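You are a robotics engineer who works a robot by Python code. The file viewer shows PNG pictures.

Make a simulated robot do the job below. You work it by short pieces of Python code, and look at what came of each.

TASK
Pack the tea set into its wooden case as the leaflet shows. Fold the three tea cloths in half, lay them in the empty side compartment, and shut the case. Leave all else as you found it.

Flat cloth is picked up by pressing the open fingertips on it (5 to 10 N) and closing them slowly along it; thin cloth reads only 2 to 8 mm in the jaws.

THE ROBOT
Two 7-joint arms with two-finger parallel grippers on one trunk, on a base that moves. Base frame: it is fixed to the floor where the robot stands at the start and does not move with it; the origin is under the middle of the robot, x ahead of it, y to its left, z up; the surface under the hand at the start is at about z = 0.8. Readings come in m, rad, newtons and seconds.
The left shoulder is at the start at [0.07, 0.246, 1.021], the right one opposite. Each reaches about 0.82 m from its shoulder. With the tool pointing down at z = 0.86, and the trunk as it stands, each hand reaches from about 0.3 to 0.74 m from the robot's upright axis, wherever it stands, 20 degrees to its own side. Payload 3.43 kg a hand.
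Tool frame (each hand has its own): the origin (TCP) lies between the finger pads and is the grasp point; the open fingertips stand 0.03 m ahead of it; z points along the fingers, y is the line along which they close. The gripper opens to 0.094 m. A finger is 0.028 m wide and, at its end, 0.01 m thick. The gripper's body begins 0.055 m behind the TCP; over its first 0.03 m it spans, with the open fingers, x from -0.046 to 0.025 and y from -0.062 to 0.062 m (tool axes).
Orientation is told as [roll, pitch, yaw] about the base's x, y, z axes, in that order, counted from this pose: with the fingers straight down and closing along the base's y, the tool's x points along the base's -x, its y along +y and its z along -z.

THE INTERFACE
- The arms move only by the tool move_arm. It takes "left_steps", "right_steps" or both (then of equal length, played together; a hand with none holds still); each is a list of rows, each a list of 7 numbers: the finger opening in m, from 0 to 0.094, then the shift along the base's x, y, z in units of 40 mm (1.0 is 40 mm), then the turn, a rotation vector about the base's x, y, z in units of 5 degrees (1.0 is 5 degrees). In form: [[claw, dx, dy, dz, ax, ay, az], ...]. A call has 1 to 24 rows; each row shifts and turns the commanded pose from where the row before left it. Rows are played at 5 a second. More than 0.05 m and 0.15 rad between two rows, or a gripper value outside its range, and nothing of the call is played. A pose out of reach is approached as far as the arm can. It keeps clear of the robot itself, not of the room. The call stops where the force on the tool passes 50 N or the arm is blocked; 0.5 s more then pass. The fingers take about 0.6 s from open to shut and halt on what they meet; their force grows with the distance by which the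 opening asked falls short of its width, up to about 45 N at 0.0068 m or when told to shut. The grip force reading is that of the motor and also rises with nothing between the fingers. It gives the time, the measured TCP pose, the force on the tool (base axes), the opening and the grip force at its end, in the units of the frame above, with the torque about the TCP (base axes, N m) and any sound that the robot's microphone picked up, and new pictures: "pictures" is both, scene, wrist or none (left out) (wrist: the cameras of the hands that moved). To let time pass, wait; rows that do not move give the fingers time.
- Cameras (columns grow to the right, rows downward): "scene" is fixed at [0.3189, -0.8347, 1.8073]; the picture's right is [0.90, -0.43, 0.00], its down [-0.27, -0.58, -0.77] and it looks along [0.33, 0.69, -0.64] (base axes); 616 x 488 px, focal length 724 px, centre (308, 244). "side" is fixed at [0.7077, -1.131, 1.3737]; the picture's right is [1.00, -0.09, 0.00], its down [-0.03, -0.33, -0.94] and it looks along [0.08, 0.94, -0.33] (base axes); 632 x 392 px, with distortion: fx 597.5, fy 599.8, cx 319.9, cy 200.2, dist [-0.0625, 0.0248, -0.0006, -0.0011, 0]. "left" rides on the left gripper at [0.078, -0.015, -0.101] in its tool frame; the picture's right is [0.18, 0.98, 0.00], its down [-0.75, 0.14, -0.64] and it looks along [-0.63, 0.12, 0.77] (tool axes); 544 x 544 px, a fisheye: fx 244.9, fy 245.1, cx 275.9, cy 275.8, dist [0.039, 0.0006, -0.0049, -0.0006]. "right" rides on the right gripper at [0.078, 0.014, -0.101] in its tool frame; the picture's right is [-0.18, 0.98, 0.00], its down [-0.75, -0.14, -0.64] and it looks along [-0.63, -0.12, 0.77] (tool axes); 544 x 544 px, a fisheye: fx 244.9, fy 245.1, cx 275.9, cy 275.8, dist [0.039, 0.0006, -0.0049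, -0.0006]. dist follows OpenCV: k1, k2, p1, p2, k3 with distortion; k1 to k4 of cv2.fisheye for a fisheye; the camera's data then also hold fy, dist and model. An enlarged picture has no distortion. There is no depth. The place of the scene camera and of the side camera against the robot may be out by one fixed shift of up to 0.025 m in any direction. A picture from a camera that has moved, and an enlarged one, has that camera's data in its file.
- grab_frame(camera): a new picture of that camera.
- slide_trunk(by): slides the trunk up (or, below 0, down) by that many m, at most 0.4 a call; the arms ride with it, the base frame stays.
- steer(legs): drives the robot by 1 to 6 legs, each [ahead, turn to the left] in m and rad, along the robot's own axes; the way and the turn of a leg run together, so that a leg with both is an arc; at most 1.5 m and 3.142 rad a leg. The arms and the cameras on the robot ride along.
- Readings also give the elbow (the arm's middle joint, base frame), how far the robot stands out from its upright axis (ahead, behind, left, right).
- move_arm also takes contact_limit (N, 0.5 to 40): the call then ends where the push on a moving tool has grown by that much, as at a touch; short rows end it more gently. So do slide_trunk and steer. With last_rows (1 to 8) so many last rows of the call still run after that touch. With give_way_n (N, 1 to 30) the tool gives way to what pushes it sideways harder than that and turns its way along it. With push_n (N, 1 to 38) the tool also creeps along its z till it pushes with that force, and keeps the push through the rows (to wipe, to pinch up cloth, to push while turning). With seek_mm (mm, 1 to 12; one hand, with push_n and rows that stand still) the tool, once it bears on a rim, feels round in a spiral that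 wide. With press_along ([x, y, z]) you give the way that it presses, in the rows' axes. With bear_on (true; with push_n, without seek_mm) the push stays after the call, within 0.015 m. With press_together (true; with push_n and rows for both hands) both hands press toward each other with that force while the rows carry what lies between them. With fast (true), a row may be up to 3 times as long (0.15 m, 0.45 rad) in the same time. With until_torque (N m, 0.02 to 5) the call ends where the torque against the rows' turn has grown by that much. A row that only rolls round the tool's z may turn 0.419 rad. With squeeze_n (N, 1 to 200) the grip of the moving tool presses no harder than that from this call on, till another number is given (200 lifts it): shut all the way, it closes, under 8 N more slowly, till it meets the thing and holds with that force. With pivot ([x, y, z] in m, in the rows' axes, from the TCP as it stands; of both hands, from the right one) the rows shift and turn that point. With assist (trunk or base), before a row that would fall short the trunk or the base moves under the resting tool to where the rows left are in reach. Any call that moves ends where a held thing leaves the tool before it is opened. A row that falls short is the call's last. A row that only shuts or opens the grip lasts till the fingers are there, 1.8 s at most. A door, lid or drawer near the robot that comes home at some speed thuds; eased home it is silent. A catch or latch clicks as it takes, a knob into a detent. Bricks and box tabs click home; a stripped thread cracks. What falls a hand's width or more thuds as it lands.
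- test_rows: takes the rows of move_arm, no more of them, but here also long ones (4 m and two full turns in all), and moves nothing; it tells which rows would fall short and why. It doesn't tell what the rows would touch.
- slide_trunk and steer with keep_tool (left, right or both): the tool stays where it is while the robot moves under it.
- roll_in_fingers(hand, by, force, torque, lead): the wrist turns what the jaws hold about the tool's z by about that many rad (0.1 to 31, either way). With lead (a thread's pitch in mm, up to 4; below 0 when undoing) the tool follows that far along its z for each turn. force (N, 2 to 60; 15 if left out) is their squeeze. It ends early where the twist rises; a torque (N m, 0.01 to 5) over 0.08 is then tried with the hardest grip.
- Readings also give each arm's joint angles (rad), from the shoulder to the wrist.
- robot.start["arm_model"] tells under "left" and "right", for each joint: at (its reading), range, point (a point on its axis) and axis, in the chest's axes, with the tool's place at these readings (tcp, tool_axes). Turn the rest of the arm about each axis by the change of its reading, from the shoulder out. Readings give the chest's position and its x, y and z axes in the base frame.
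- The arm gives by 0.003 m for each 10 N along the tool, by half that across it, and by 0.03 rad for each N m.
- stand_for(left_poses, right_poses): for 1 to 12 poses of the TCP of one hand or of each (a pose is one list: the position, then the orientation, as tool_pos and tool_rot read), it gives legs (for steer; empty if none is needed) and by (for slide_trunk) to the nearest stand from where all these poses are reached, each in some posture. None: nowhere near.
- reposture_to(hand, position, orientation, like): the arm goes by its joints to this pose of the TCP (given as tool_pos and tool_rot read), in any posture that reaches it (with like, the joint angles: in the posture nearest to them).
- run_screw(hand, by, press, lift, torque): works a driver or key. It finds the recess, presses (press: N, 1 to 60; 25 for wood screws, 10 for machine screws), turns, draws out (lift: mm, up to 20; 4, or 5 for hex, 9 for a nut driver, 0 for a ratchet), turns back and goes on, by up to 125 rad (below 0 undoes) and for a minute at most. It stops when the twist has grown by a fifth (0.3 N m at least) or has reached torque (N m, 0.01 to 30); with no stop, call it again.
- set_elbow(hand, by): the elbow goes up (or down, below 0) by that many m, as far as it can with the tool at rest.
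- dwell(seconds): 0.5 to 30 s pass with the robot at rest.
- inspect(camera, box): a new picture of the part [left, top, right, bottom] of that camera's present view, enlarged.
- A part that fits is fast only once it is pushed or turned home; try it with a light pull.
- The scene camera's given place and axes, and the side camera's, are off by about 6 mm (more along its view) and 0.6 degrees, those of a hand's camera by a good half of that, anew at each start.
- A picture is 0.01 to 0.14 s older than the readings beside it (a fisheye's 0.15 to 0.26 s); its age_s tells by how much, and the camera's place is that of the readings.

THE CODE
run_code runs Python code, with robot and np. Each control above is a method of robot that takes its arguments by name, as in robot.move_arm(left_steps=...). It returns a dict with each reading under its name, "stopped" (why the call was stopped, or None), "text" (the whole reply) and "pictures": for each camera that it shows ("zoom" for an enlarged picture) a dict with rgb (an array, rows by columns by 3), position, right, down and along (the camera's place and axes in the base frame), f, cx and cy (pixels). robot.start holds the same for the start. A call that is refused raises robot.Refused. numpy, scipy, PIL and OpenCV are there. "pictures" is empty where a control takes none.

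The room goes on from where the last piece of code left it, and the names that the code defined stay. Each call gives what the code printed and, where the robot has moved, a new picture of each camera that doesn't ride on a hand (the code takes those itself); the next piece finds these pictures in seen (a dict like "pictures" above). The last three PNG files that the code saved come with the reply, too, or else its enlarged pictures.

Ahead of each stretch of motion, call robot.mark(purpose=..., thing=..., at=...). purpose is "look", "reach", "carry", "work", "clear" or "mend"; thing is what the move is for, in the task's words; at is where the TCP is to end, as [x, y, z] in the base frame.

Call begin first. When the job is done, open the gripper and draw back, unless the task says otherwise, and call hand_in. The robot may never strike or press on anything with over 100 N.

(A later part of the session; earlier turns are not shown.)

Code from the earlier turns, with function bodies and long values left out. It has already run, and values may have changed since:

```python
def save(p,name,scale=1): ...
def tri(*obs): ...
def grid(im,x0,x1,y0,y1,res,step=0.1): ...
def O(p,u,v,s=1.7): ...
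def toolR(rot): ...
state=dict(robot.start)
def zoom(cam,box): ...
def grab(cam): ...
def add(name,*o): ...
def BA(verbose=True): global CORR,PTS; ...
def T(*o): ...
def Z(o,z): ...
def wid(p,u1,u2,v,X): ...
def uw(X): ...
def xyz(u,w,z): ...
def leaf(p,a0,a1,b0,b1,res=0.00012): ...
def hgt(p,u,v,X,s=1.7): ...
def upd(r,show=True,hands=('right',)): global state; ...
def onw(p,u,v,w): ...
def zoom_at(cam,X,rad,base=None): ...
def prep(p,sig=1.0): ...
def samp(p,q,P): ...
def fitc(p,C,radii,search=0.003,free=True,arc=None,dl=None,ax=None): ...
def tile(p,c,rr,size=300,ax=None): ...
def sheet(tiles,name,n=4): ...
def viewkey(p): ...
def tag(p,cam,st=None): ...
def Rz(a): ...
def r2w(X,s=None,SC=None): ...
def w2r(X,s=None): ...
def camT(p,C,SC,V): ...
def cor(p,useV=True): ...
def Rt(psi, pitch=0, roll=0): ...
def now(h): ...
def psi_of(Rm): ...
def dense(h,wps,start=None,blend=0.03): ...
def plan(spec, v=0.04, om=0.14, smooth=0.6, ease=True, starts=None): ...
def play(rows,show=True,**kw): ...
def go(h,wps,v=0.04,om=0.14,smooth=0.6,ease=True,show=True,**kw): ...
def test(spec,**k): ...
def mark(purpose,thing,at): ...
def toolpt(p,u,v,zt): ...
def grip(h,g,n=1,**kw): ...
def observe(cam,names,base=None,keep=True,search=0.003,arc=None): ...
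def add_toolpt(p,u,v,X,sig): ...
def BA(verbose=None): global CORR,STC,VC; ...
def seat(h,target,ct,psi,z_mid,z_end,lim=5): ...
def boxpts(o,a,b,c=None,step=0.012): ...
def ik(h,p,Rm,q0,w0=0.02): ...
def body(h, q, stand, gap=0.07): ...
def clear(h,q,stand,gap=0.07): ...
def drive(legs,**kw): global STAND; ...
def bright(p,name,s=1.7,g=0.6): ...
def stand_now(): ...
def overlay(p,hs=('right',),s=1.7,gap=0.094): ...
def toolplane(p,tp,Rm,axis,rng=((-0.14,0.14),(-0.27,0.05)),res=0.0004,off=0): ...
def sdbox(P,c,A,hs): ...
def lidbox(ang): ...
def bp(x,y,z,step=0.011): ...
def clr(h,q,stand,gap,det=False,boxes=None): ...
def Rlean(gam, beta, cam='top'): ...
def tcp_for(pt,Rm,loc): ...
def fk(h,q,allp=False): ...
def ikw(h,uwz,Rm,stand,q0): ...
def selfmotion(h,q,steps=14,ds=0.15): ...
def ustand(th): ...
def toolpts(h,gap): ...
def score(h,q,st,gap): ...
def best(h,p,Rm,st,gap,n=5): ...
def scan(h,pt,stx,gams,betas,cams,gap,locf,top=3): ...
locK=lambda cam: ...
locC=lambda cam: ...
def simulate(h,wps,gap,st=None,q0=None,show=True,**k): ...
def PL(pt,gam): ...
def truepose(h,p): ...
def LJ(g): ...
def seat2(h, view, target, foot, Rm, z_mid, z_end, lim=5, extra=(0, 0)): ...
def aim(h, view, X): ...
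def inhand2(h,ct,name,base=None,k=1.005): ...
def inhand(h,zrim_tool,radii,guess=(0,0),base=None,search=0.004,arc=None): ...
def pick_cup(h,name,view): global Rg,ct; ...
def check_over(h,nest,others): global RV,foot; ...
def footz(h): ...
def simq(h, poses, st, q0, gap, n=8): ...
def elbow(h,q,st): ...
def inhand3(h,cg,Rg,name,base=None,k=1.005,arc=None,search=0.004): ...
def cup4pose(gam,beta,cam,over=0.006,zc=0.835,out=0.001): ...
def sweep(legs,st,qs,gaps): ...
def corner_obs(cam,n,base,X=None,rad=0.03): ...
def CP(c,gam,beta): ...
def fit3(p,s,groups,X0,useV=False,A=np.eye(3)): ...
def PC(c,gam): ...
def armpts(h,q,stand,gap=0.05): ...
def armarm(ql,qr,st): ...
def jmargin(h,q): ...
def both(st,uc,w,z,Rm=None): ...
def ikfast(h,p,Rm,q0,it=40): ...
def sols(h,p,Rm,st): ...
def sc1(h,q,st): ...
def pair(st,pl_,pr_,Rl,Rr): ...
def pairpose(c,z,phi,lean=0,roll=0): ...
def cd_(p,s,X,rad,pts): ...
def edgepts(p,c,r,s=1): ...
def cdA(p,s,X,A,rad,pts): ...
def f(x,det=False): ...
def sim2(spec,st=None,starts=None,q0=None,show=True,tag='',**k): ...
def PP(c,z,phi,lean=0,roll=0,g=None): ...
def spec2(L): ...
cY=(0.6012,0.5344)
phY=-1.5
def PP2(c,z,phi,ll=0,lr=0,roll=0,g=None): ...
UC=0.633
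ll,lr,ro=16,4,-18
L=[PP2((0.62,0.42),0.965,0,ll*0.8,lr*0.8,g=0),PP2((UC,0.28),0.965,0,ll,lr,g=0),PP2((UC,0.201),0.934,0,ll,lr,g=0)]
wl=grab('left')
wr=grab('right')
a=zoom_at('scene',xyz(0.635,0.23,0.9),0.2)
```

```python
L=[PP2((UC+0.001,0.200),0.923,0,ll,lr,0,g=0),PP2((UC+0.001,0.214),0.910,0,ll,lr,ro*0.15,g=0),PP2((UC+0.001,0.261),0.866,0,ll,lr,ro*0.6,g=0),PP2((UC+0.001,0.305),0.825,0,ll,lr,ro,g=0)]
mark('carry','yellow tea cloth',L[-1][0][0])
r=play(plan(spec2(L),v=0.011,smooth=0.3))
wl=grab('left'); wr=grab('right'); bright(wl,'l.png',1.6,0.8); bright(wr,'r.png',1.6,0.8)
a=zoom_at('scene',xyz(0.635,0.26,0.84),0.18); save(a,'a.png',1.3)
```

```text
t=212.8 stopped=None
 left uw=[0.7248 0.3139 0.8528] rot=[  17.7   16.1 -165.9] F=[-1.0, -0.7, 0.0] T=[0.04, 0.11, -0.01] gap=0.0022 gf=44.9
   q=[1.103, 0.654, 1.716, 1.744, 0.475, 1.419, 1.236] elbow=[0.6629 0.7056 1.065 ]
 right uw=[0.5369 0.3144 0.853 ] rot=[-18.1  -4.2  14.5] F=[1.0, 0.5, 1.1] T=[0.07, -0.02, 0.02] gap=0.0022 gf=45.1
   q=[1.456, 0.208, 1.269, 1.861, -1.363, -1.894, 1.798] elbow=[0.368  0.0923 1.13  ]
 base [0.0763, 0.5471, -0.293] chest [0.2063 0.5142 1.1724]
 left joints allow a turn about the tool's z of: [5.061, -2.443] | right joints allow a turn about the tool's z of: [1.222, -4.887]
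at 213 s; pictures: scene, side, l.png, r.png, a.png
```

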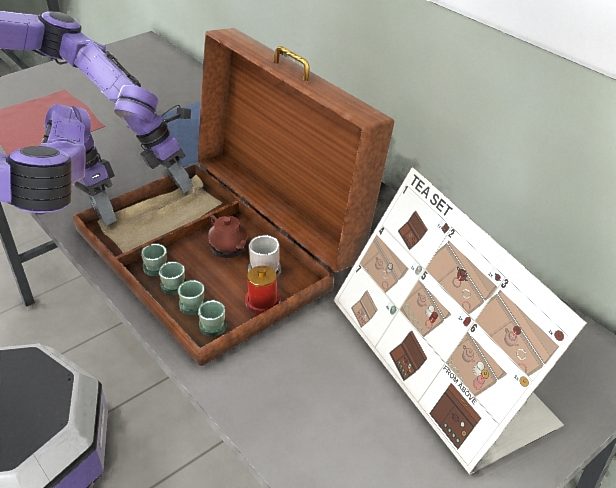

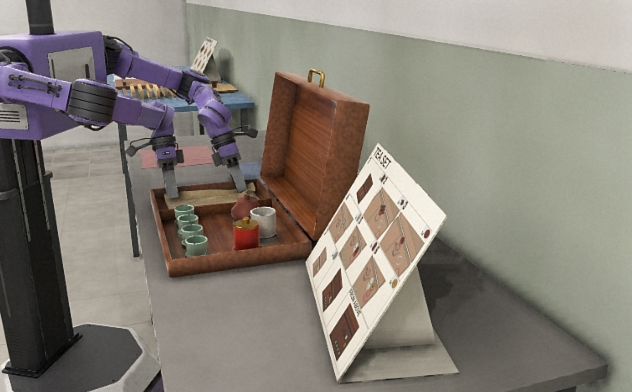

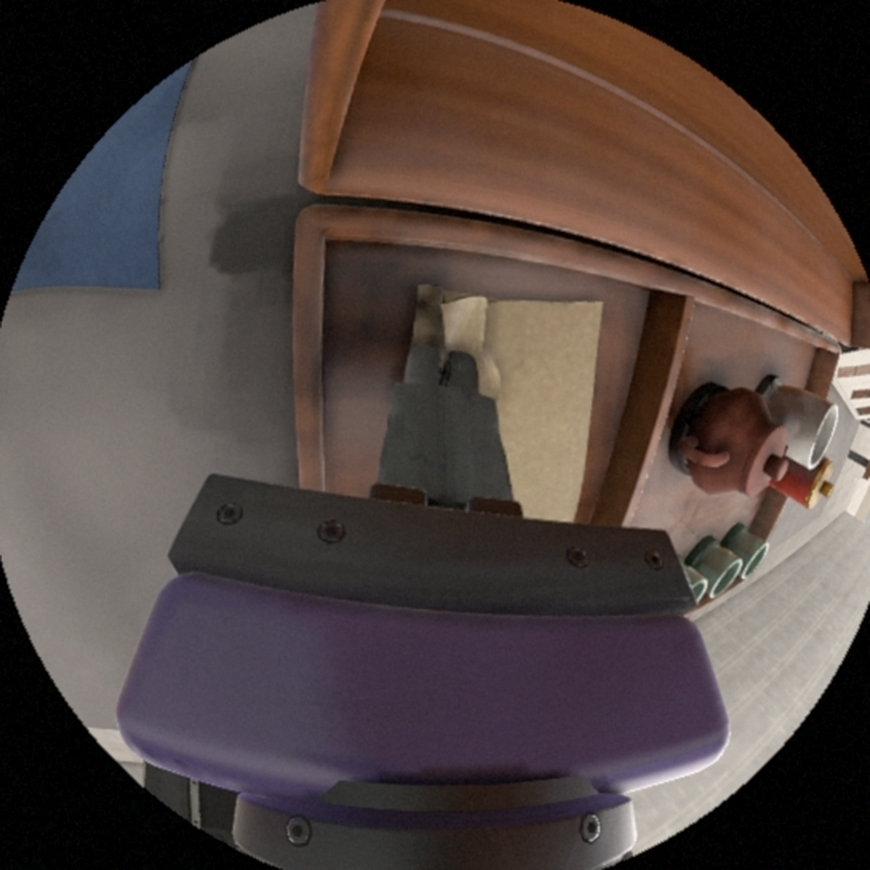

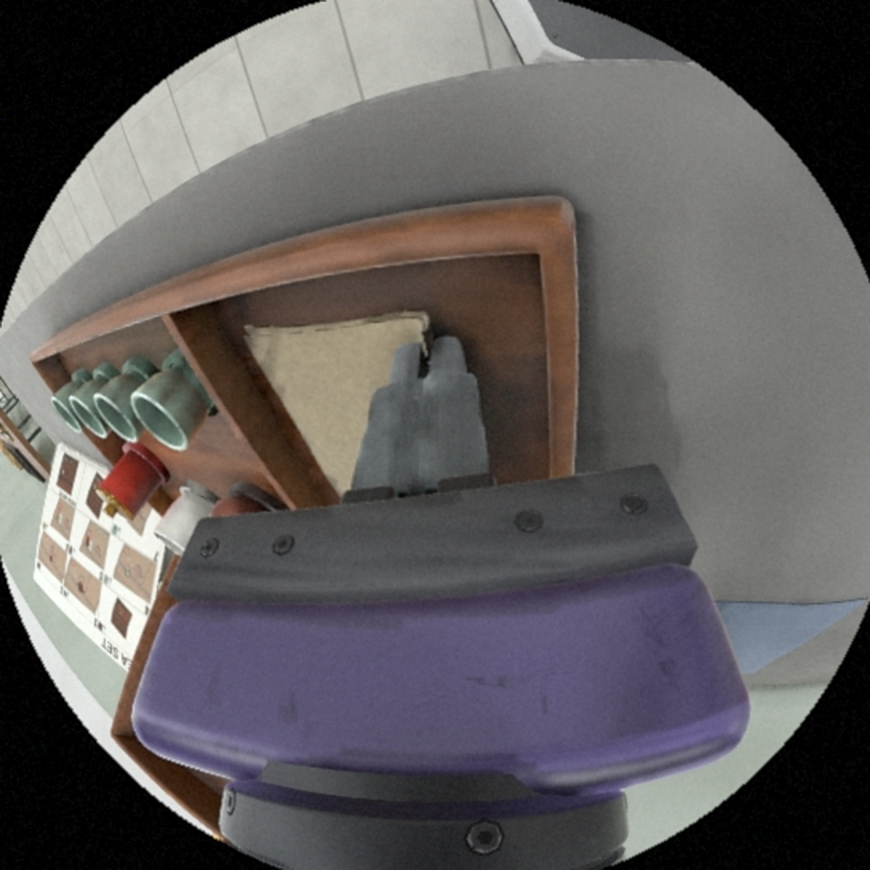

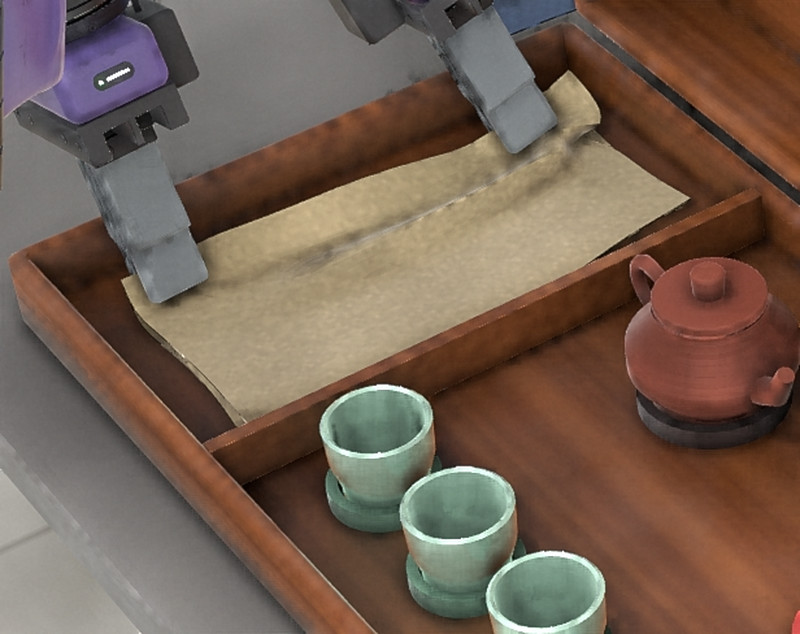

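```python
for nm,p_,u_,v_ in [('far edge',wl,602,302),('far mid',wl,490,300),('far in',wl,578,520),('near edge',wr,246,328),('near in',wr,338,503)]:
    print(nm,uw(Z(O(p_,u_,v_,1.6),0.8135)))
print('floor corner near-left',uw(Z(O(wr,540,254,1.6),0.8097)),'far-left',uw(Z(O(wl,327,241,1.6),0.8097)))
b=zoom('left',[220,150,400,330]); bright(b,'a.png',1.5,0.8)
b=zoom('right',[130,160,310,340]); bright(b,'b.png',1.5,0.8)
```

```text
far edge [0.7685 0.2199 0.8135]
far mid [0.7624 0.2809 0.8135]
far in [0.6388 0.1987 0.8135]
near edge [0.5141 0.205  0.8135]
near in [0.659  0.1979 0.8135]
floor corner near-left [0.4964 0.3464 0.8097] far-left [0.7808 0.3469 0.8097]
at 213 s; pictures: a.png, b.png
```

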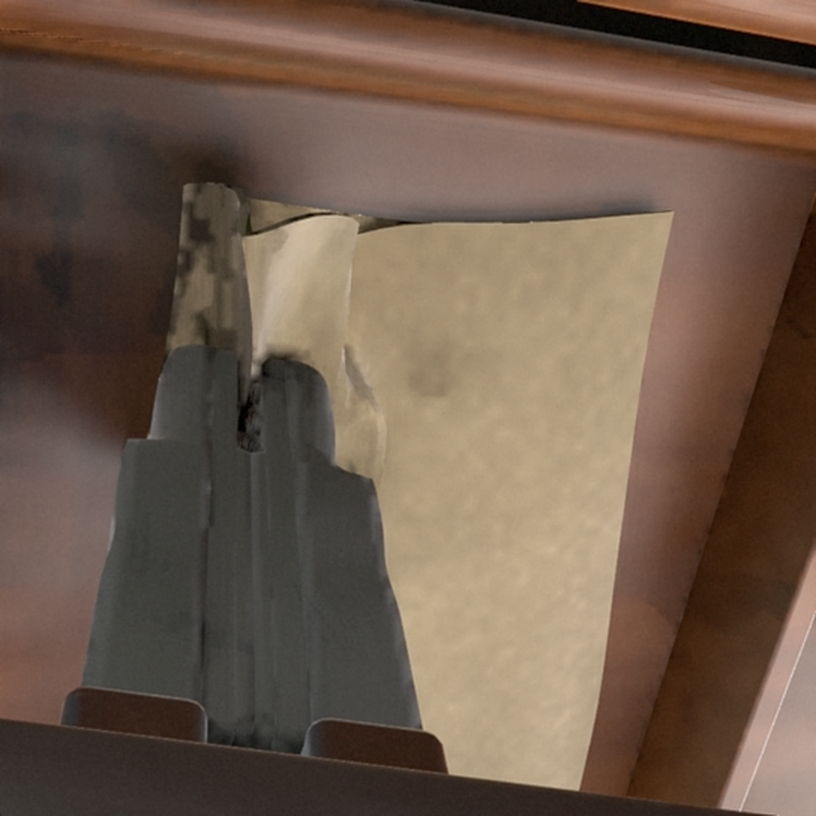

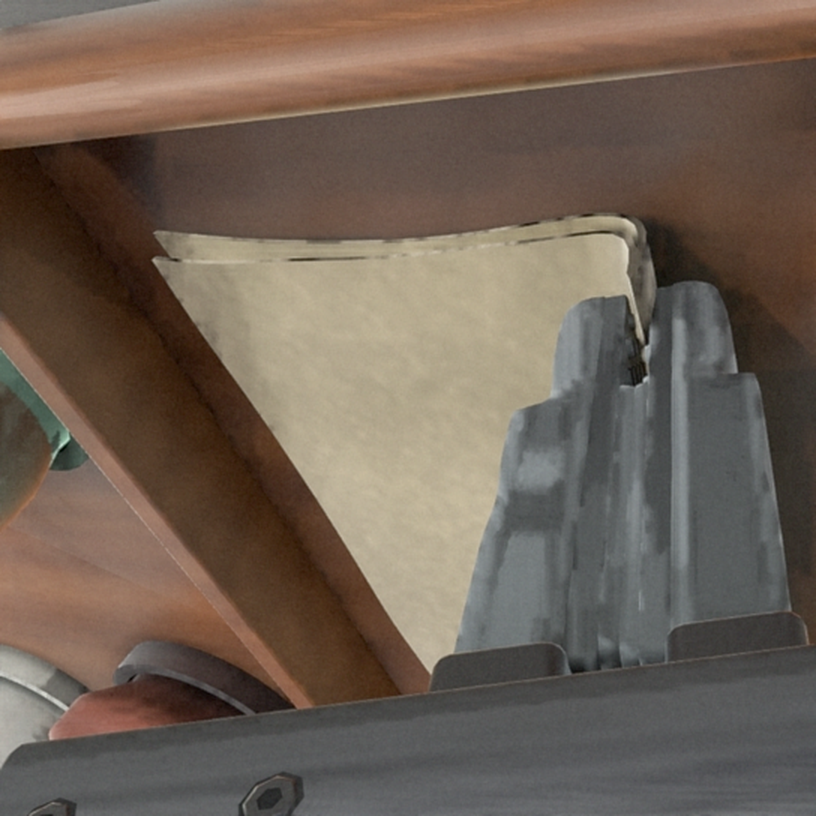

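```python
st=stand_now(); print(st)
for k in ['rNR','rNL','rFL','rFR','bNR','bNL','bFL','bFR']: print(k,uw(PTS[k]))
cR=(0.6005,0.8235); phR=88.5
Lrel=[PP2((UC+0.001,0.320),0.858,0,ll,lr,ro,g=0.026),PP2((UC-0.01,0.36),0.93,5,ll,lr,-6,g=0.045),PP2((0.60,0.42),0.95,20,8,0,0,g=0.055)]
e0={h:(uw(now(h)[0]),now(h)[1],0.026) for h in('left','right')}
q1,e1,_=sim2(spec2(Lrel),starts=e0,tag='rel',v=0.03,smooth=0.4)
def turned(e,st,dth,adv=0):
    A=Rz(np.radians(dth)); o=np.array([st[0],st[1],0]); th=np.radians(st[2]+dth); sh=adv*np.array([np.cos(th),np.sin(th),0])
    return {h:(A@(v[0]-o)+o+sh,A@v[1],v[2]) for h,v in e.items()},(st[0]+sh[0],st[1]+sh[1],st[2]+dth,st[3])
for dth in (40,48,56,64):
    sweep([[0,np.radians(dth)]],st,q1,{'left':0.055,'right':0.055})
    e2,st2=turned(e1,st,dth)
    q2,e3,_=sim2(spec2([PP(cR,0.85,phR,g=0.055),PP(cR,0.802,phR,g=0.055),PP(cR,0.96,phR,g=0.0)]),st=st2,starts=e2,q0=q1,tag='red %d'%dth)
```

```text
(np.float64(0.2040385067398874), np.float64(0.5131261110719301), np.float64(-30.928131159319324), np.float64(1.1724))
rNR [0.4752 0.7026 0.8   ]
rNL [0.4804 0.9493 0.8   ]
rFL [0.7307 0.9434 0.8   ]
rFR [0.726  0.6953 0.8   ]
bNR [0.7661 0.4131 0.8001]
bNL [0.769  0.6613 0.8   ]
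bFL [1.0199 0.6545 0.8   ]
bFR [1.0165 0.4066 0.8001]
rel 9 rows; err {'l': 0.0001, 'r': 0.0} jm {'l': 0.76, 'r': 0.59} dq {'l': 0.13, 'r': 0.08} 
    q [1.41 0.95 1.73 2.09 0.66 2.1  1.29] [ 1.55  0.24  1.58  1.99 -0.96 -1.93  1.49] 
    {'l:fin-wL': (0.009, 0), 'r:fin-wL': (0.011, 0), 'l:fin-case': (0.018, 0), 'l:body-lid': (0.02, 0), 'r:fin-case': (0.02, 0), 'r:fin-wN': (0.027, 0)}
end 0.204 0.513 9.1 column u max 0.205 {'r:fin-wL': 0.112, 'r:fin-wN': 0.113, 'l:body-lid': 0.119, 'l:fin-lid': 0.124, 'l:fin-wL': 0.132}
red 40 11 rows; err {'l': 0.0, 'r': 0.0001} jm {'l': 0.67, 'r': 0.25} dq {'l': 0.12, 'r': 0.2} 
    q [1.3  1.29 1.9  1.96 0.85 2.03 1.35] [ 1.44 -0.14  1.72  1.32 -1.02 -2.11  0.78] 
    {'armarm': (0.064, 0), 'l:body-table': (0.11, 5), 'r:body-table': (0.11, 5), 'l:arm-table': (0.132, 5), 'r:arm-table': (0.132, 5), 'r:arm-chest': (0.152, 0)}
end 0.204 0.513 17.1 column u max 0.204 {'r:fin-wL': 0.112, 'r:fin-wN': 0.114, 'l:body-lid': 0.121, 'l:fin-lid': 0.125, 'l:fin-wL': 0.134}
red 48 11 rows; err {'l': 0.0, 'r': 0.0} jm {'l': 0.73, 'r': 0.45} dq {'l': 0.09, 'r': 0.18} 
    q [1.37 1.04 1.83 1.82 0.79 2.07 1.31] [ 1.46  0.07  1.7   1.5  -0.98 -2.08  0.88] 
    {'armarm': (0.066, 0), 'l:body-table': (0.108, 5), 'r:body-table': (0.108, 5), 'l:arm-table': (0.13, 5), 'r:arm-table': (0.13, 5), 'r:arm-lid': (0.154, 0)}
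end 0.204 0.513 25.1 column u max 0.203 {'r:fin-wL': 0.112, 'r:fin-wN': 0.114, 'l:body-lid': 0.123, 'l:fin-lid': 0.127, 'l:fin-wL': 0.136}
red 56 11 rows; err {'l': 0.0, 'r': 0.0} jm {'l': 0.78, 'r': 0.65} dq {'l': 0.12, 'r': 0.16} 
    q [1.42 0.79 1.79 1.66 0.77 2.08 1.25] [ 1.48  0.27  1.69  1.66 -0.96 -2.05  0.97] 
    {'armarm': (0.066, 0), 'l:body-table': (0.108, 5), 'r:body-table': (0.108, 5), 'l:arm-table': (0.13, 5), 'r:arm-table': (0.13, 5), 'r:arm-lid': (0.132, 2)}
end 0.204 0.513 33.1 column u max 0.214 {'r:fin-wL': 0.112, 'r:fin-wN': 0.114, 'l:body-lid': 0.124, 'l:fin-lid': 0.13, 'l:fin-wL': 0.138}
red 64 11 rows; err {'l': 0.0001, 'r': 0.0001} jm {'l': 0.79, 'r': 0.68} dq {'l': 0.15, 'r': 0.13} 
    q [1.45 0.54 1.76 1.48 0.75 2.07 1.19] [ 1.49  0.48  1.67  1.82 -0.94 -2.03  1.05] 
    {'armarm': (0.067, 0), 'r:arm-lid': (0.106, 7), 'l:body-table': (0.11, 5), 'r:body-table': (0.11, 5), 'l:arm-table': (0.132, 5), 'r:arm-table': (0.132, 5)}
at 213 s; pictures: none, as the robot has not moved
```

```python
mark('clear','yellow tea cloth',Lrel[-1][0][0])
rows=[[0.013,0,0,0,0,0,0],[0.024,0,0,0,0,0,0]]
r=play({'left':rows,'right':rows},show=False)
Lrel=[PP2((UC+0.001,0.319),0.858,0,ll,lr,ro,g=0.024),PP2((UC-0.01,0.36),0.93,5,ll,lr,-6,g=0.045),PP2((0.60,0.42),0.95,20,8,0,0,g=0.055)]
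r=play(plan(spec2(Lrel),v=0.025,smooth=0.4))
wl=grab('left'); wr=grab('right'); bright(wl,'l.png',1.6,0.8); bright(wr,'r.png',1.6,0.8)
a=zoom_at('scene',xyz(0.635,0.26,0.84),0.18); save(a,'a.png',1.3)
```

```text
t=220.8 stopped=None
 left uw=[0.6886 0.4519 0.9801] rot=[   0.2    7.8 -146.2] F=[0.8, -0.8, 0.4] T=[0.1, 0.13, 0.02] gap=0.0542 gf=0.0
   q=[1.426, 0.955, 1.712, 2.096, 0.679, 2.08, 1.299] elbow=[0.6692 0.7792 1.149 ]
 right uw=[0.5105 0.3871 0.9801] rot=[ 0.   0.2 33.8] F=[-0.6, -0.2, -1.2] T=[0.05, -0.09, -0.01] gap=0.0546 gf=0.0
   q=[1.553, 0.237, 1.576, 1.991, -0.96, -1.927, 1.496] elbow=[0.366  0.0846 1.168 ]
 base [0.0763, 0.5471, -0.293] chest [0.2064 0.5141 1.1727]
 left joints allow a turn about the tool's z of: [4.538, -2.443] | right joints allow a turn about the tool's z of: [2.618, -5.061]
at 221 s; pictures: scene, side, l.png, r.png, a.png
```

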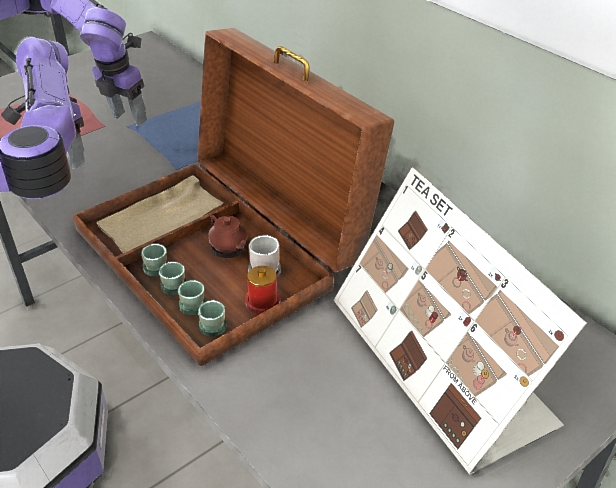

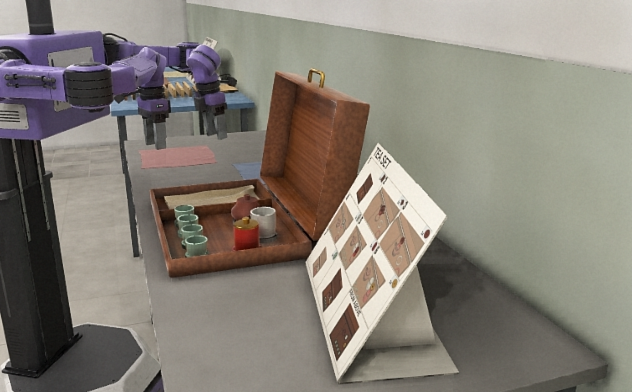

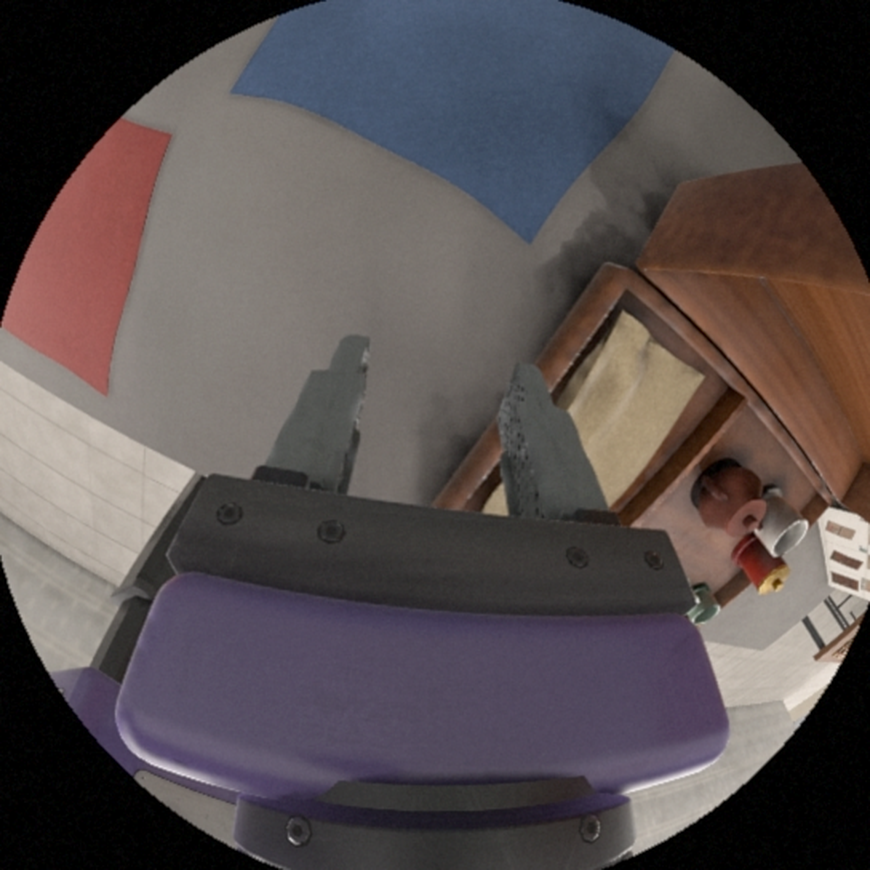

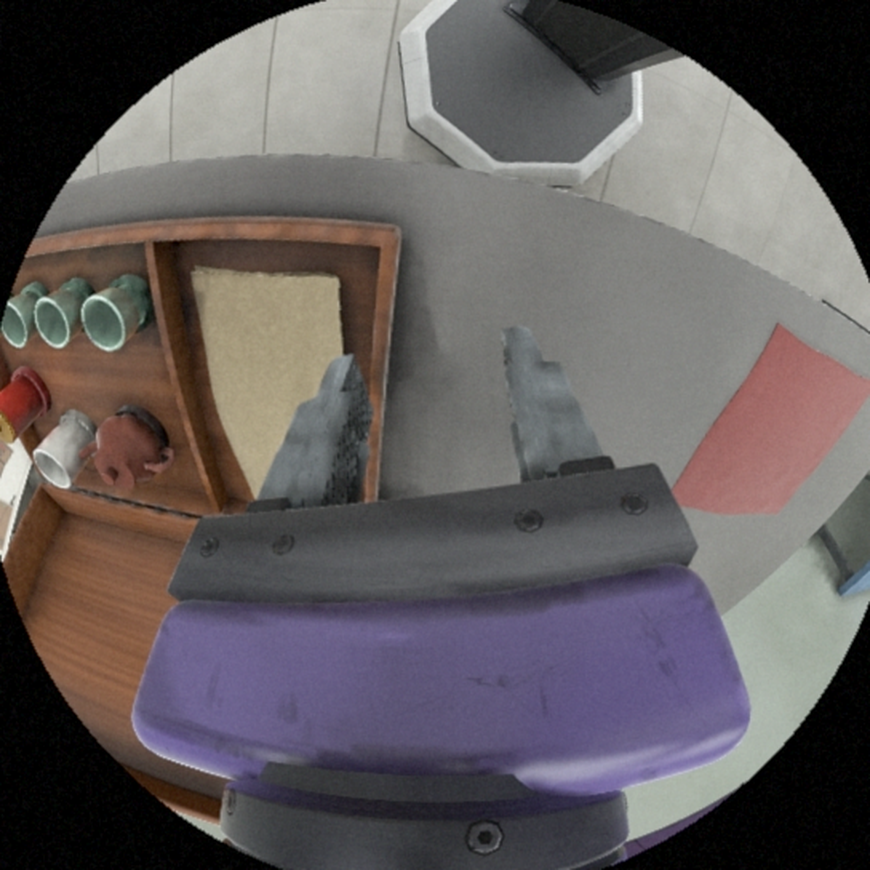

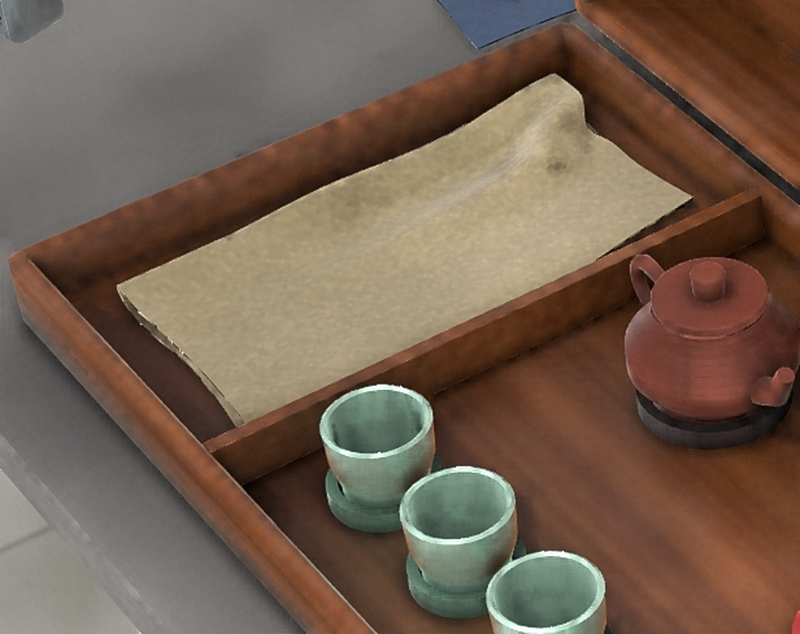

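```python
b=zoom('left',[340,165,460,285]); bright(b,'a.png',1.5,0.8)
c=zoom_at('side',xyz(0.72,0.29,0.85),0.08); save(c,'b.png',1.4)
d=zoom_at('scene',xyz(0.72,0.29,0.84),0.08); save(d,'c.png',1.4)
```

```text
at 221 s; pictures: a.png, b.png, c.png
```

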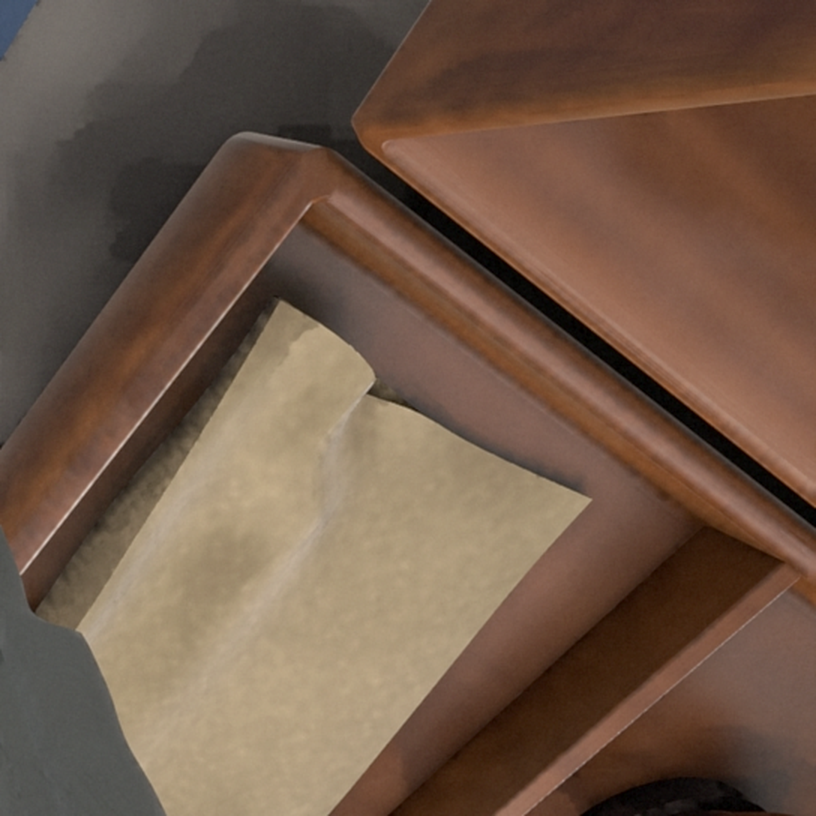

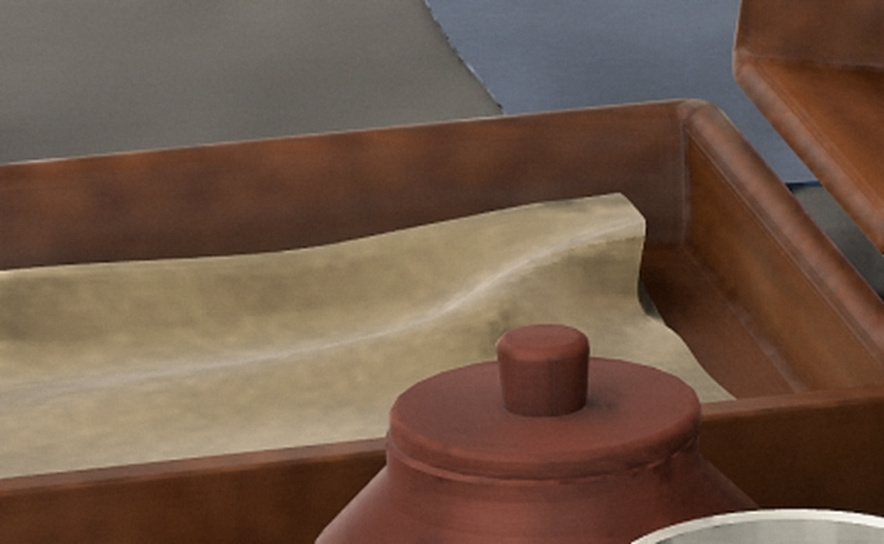

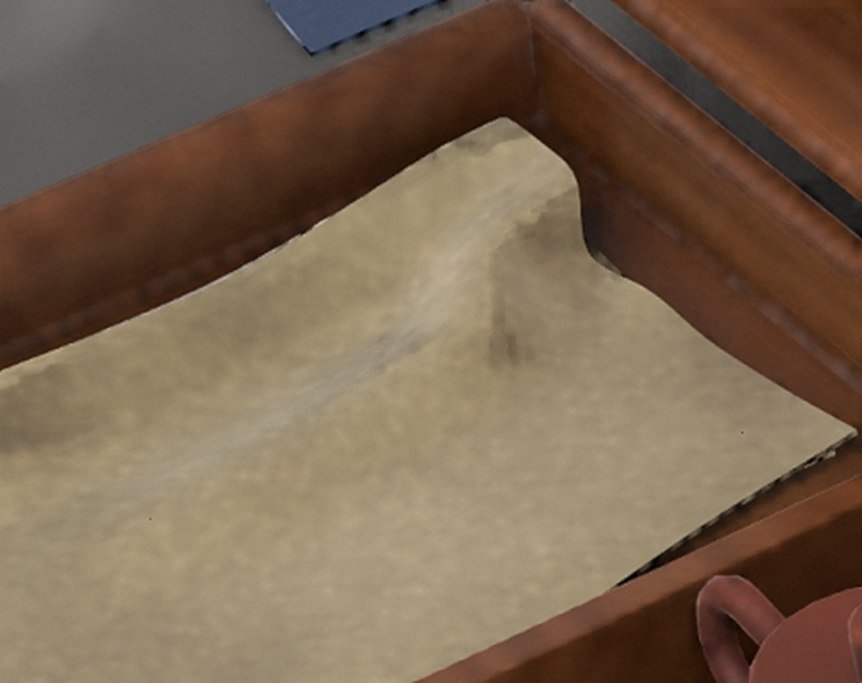

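```python
def TT(*o):
    x=T(*o)
    return x
for nm,o in {'fold corner':[O(b,277,298,1.5),O(c,620,194,1.4),O(d,505,118,1.4)],'arch':[O(b,374,377,1.5),O(c,645,222,1.4),O(d,577,178,1.4)],'arch foot':[O(b,366,394,1.5),O(c,640,300,1.4),O(d,590,253,1.4)],'free corner':[O(b,592,497,1.5),O(d,857,431,1.4)]}.items():
    x=T(*o); print(nm,uw(x if not isinstance(x,tuple) else x[0]))
for nm,p_,u_,v_ in [('near edge',wr,192,269),('near fold',wr,338,278)]:
    print(nm,uw(Z(O(p_,u_,v_,1.6),0.8145)))
```

```text
fold corner [0.7642 0.3362 0.825 ]
arch [0.7621 0.3055 0.8288]
arch foot [0.7587 0.2964 0.8169]
free corner [0.7694 0.22   0.8125]
near edge [0.5159 0.2012 0.8145]
near fold [0.5175 0.3178 0.8145]
at 221 s; pictures: none, as the robot has not moved
```

```python
A_=PP(cR,0.85,phR,g=0.055)
mark('reach','red tea cloth',A_[0][0])
r=drive([[0,np.radians(46)]])
print(stand_now())
sp=spec2([A_]); q,e,w_=sim2(sp,v=0.035)
assert min(v[0] for v in w_.values())>0.03
r=play(plan(sp,v=0.035))
wl=grab('left'); wr=grab('right'); bright(wl,'l.png',1.6,0.8); bright(wr,'r.png',1.6,0.8)
```

```text
t=223.5 stopped=None
 left uw=[0.5846 0.821  0.9797] rot=[  0.    7.9 -99.3] F=[0.7, 0.3, 0.1] T=[-0.05, 0.1, 0.02] gap=0.0542 gf=0.0
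   q=[1.428, 0.955, 1.71, 2.093, 0.677, 2.084, 1.304] elbow=[0.334  1.0315 1.15  ]
 right uw=[0.509  0.6465 0.9799] rot=[ 0.1  0.1 80.6] F=[-0.4, -0.3, -0.6] T=[0.03, -0.05, -0.01] gap=0.0546 gf=0.1
   q=[1.552, 0.239, 1.578, 1.993, -0.962, -1.927, 1.485] elbow=[0.6281 0.3327 1.167 ]
 base [0.0751, 0.5505, 0.518] chest [0.207  0.5139 1.1727]
(np.float64(0.2046685409809257), np.float64(0.5127613414801062), np.float64(15.473703422993363), np.float64(1.1727))
 6 rows; err {'l': 0.0, 'r': 0.0} jm {'l': 0.78, 'r': 0.42} dq {'l': 0.08, 'r': 0.17} 
    q [1.15 1.06 1.79 1.79 0.79 1.77 1.45] [ 1.25  0.02  1.62  1.41 -1.28 -1.89  0.71] 
    {'armarm': (0.066, 0), 'l:body-table': (0.137, 5), 'r:body-table': (0.137, 5), 'r:arm-chest': (0.153, 0), 'r:arm-lid': (0.158, 0), 'l:arm-table': (0.159, 5)}
t=225.2 stopped=None
 left uw=[0.6057 0.9214 0.8803] rot=[  0.3  -0.1 -77.5] F=[0.2, -0.1, 0.2] T=[0.01, 0.03, 0.0] gap=0.0542 gf=0.1
   q=[1.152, 1.066, 1.785, 1.798, 0.798, 1.759, 1.452] elbow=[0.2943 1.0416 1.112 ]
 right uw=[0.6006 0.7268 0.8798] rot=[  0.2   0.1 102.6] F=[-0.4, -0.3, -0.4] T=[0.02, -0.06, -0.01] gap=0.0546 gf=0.1
   q=[1.26, 0.017, 1.609, 1.401, -1.278, -1.885, 0.709] elbow=[0.5988 0.3918 1.086 ]
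 base [0.0751, 0.5505, 0.518] chest [0.2065 0.5141 1.1735]
 left joints allow a turn about the tool's z of: [4.538, -1.92] | right joints allow a turn about the tool's z of: [2.793, -3.665]
at 225 s; pictures: scene, side, l.png, r.png
```

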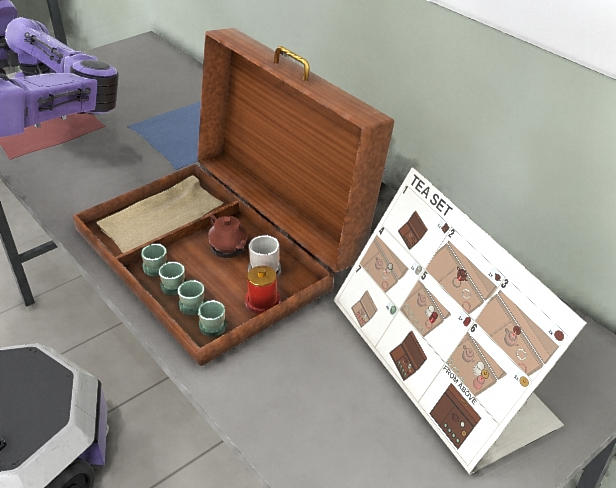

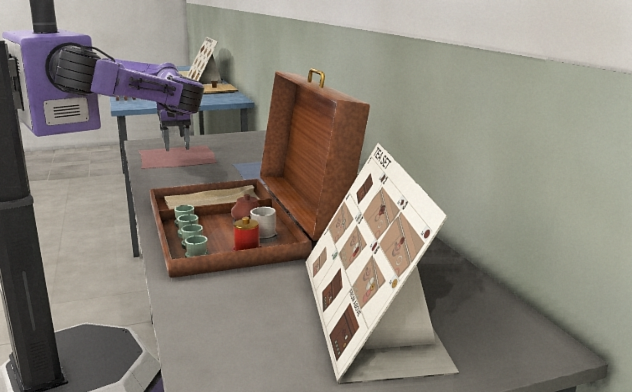

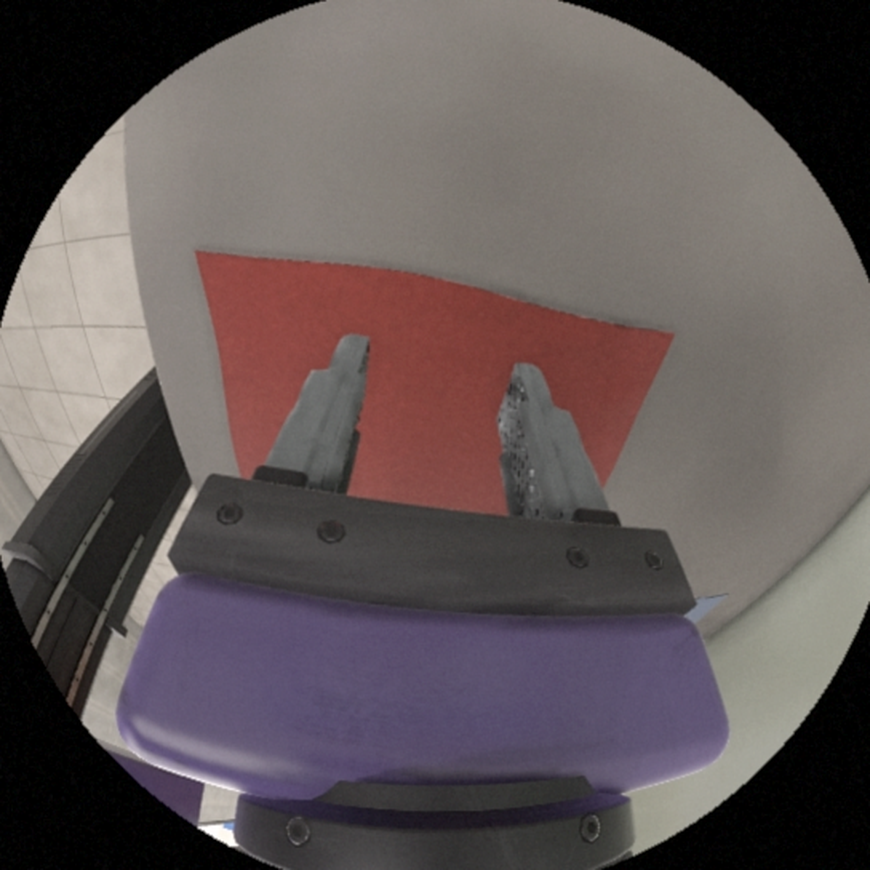

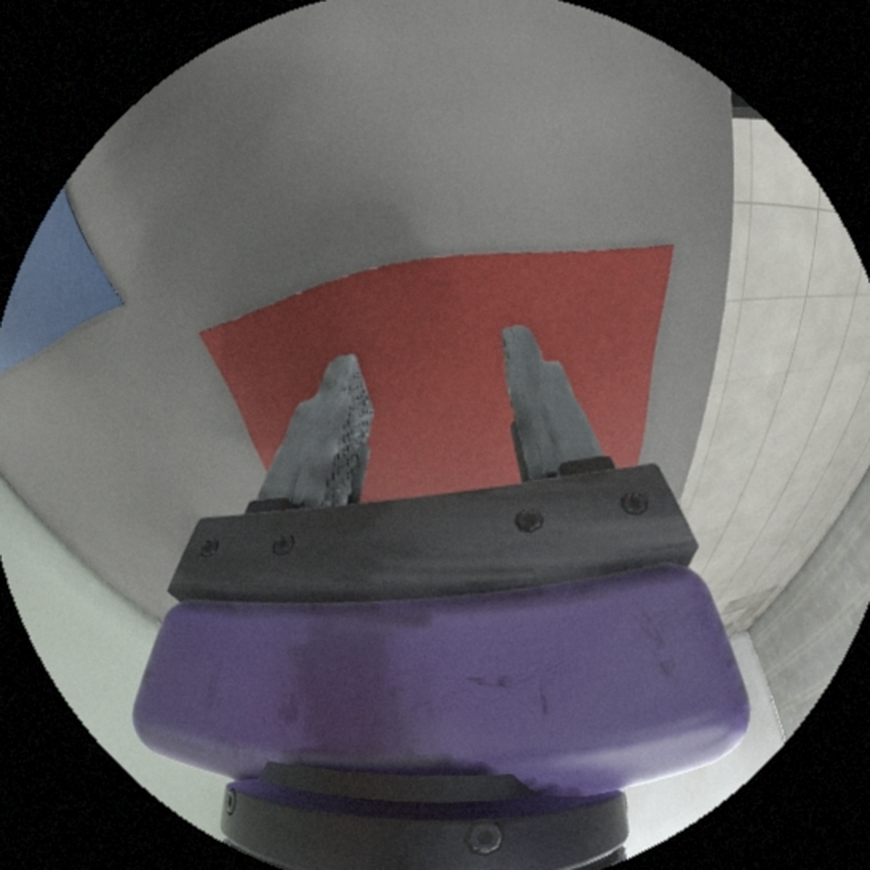

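```python
M={}
for nm,p_,u_,v_ in [('NL',wl,195,251),('FL',wl,674,334),('FR',wr,199,334),('NR',wr,674,244),('mL',wl,445,280),('mR',wr,430,259)]:
    M[nm]=uw(Z(O(p_,u_,v_,1.6),0.7995)); print(nm,M[nm])
a=(M['NL']+M['FL'])/2; b=(M['NR']+M['FR'])/2; print((a+b)/2,np.degrees(np.arctan2(*(a-b)[[1,0]])),np.linalg.norm(a-b),(M['mL']+M['mR'])/2)
```

```text
NL [0.4764 0.9518 0.7995]
FL [0.7285 0.9447 0.7995]
FR [0.7253 0.697  0.7995]
NR [0.4728 0.702  0.7995]
mL [0.6016 0.9462 0.7995]
mR [0.5928 0.6939 0.7995]
[0.6008 0.8238 0.7995] 89.2216411301186 0.2487277808004276 [0.5972 0.82   0.7995]
at 225 s; pictures: none, as the robot has not moved
```

```python
cR=(0.6008,0.8218); phR=89.2
def pinch(c,ph,name):
    B_=PP(c,0.8035,ph,g=0.055)
    mark('reach',name,B_[0][0])
    r=play(plan(spec2([B_]),v=0.02),show=False)
    print(uw(now('left')[0]),uw(now('right')[0]),state['left_wrist_force'],state['right_wrist_force'])
    mark('work',name,B_[0][0]-[0,0,0.002])
    rows=[[g,0,0,0,0,0,0] for g in [0.055]*6+[0.049,0.043,0.037,0.031,0.025,0.019,0.013,0.006,0,0]]
    return play({'left':rows,'right':rows},push_n=7,squeeze_n=200)
r=pinch(cR,phR,'red tea cloth')
wl=grab('left'); wr=grab('right'); bright(wl,'l.png',1.6,0.8); bright(wr,'r.png',1.6,0.8)
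```

```text
[0.6022 0.9183 0.8335] [0.5999 0.7246 0.8337] [0.6, 0.2, 0.4] [-0.5, -0.2, -0.1]
t=231.3 stopped=None
 left uw=[0.6056 0.9177 0.8329] rot=[  0.3   0.3 -76.4] F=[2.1, -0.1, 6.7] T=[-0.01, 0.04, 0.0] gap=0.0022 gf=44.8
   q=[1.077, 1.023, 1.756, 1.742, 0.777, 1.649, 1.52] elbow=[0.2988 1.0353 1.094 ]
 right uw=[0.6012 0.7257 0.8317] rot=[ -0.1  -0.4 103.5] F=[-1.3, 0.7, 7.2] T=[0.03, -0.15, 0.0] gap=0.0022 gf=45.1
   q=[1.185, 0.01, 1.566, 1.346, -1.398, -1.773, 0.614] elbow=[0.5905 0.3918 1.063 ]
 base [0.0751, 0.5505, 0.518] chest [0.2057 0.5135 1.1724]
 left_mean force: [0.97, 0.47, 6.65] | right_mean force: [-0.71, -0.3, 6.46] | left joints allow a turn about the tool's z of: [4.712, -1.92] | right joints allow a turn about the tool's z of: [2.443, -3.491]
at 231 s; pictures: scene, side, l.png, r.png
```

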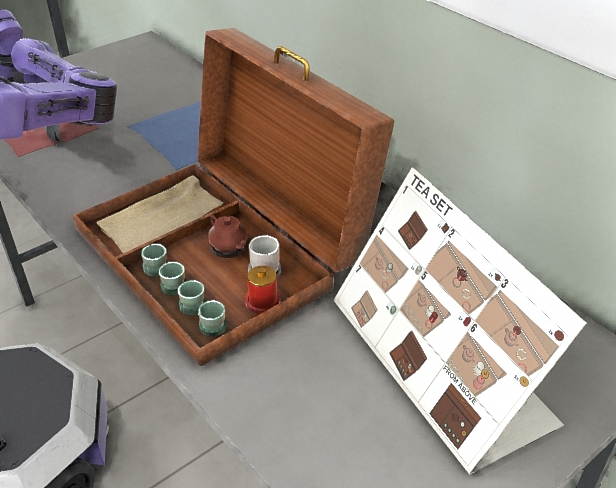

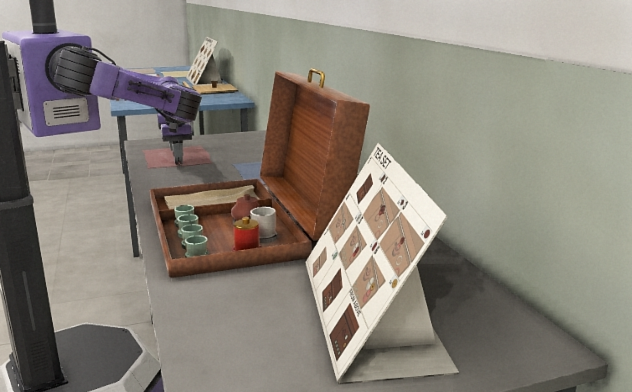

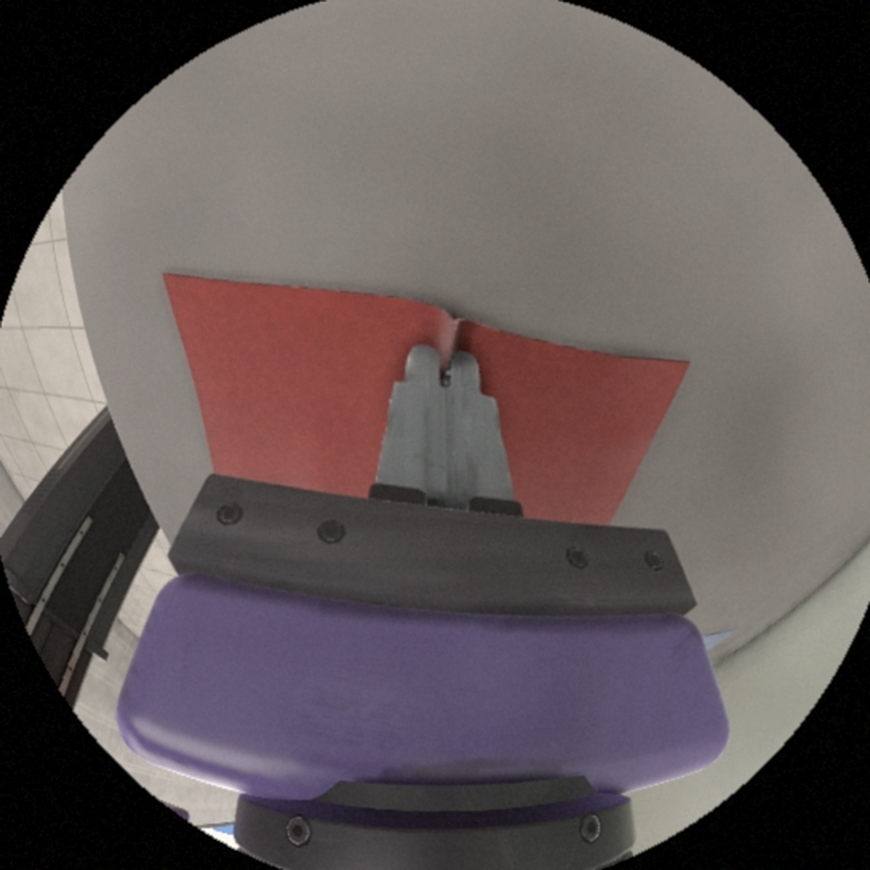

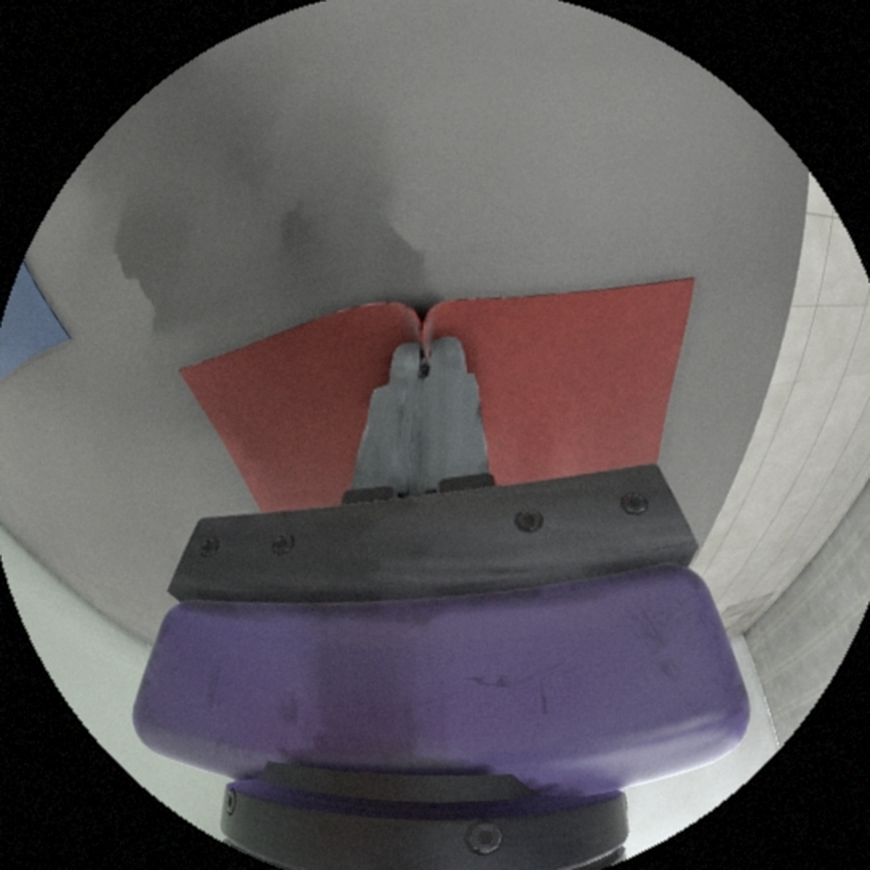

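```python
for nm,p_,u_,v_ in [('NL',wl,163,273),('FL',wl,690,362),('FR',wr,180,371),('NR',wr,694,277)]:
    print(nm,uw(Z(O(p_,u_,v_,1.6),0.7995)))
L=[PP(cR,0.90,phR,g=0),PP((0.585,0.807),0.965,80,g=0)]
mark('work','red tea cloth',L[-1][0][0])
r=play(plan(spec2(L),v=0.024))
wl=grab('left'); wr=grab('right'); bright(wl,'l.png',1.3,0.8); bright(wr,'r.png',1.3,0.8)
```

```text
NL [0.4896 0.9498 0.7995]
FL [0.7063 0.9472 0.7995]
FR [0.7078 0.6988 0.7995]
NR [0.4929 0.6995 0.7995]
t=233.7 stopped=None
 left uw=[0.6047 0.903  0.9912] rot=[ -0.7  -0.4 -85.8] F=[0.8, -3.3, -0.3] T=[-0.18, 0.03, 0.03] gap=0.0022 gf=44.9
   q=[1.419, 1.07, 1.768, 1.869, 0.845, 2.044, 1.234] elbow=[0.3032 1.0445 1.155 ]
 right uw=[0.5715 0.7115 0.9917] rot=[-0.2  0.  94. ] F=[-0.5, 3.2, -0.8] T=[0.19, 0.02, 0.04] gap=0.0022 gf=45.4
   q=[1.517, 0.075, 1.641, 1.611, -0.96, -2.011, 1.075] elbow=[0.6174 0.3798 1.161 ]
 base [0.0751, 0.5505, 0.518] chest [0.2067 0.5144 1.1743]
 left joints allow a turn about the tool's z of: [4.363, -2.443] | right joints allow a turn about the tool's z of: [2.618, -4.538]
at 234 s; pictures: scene, side, l.png, r.png
```

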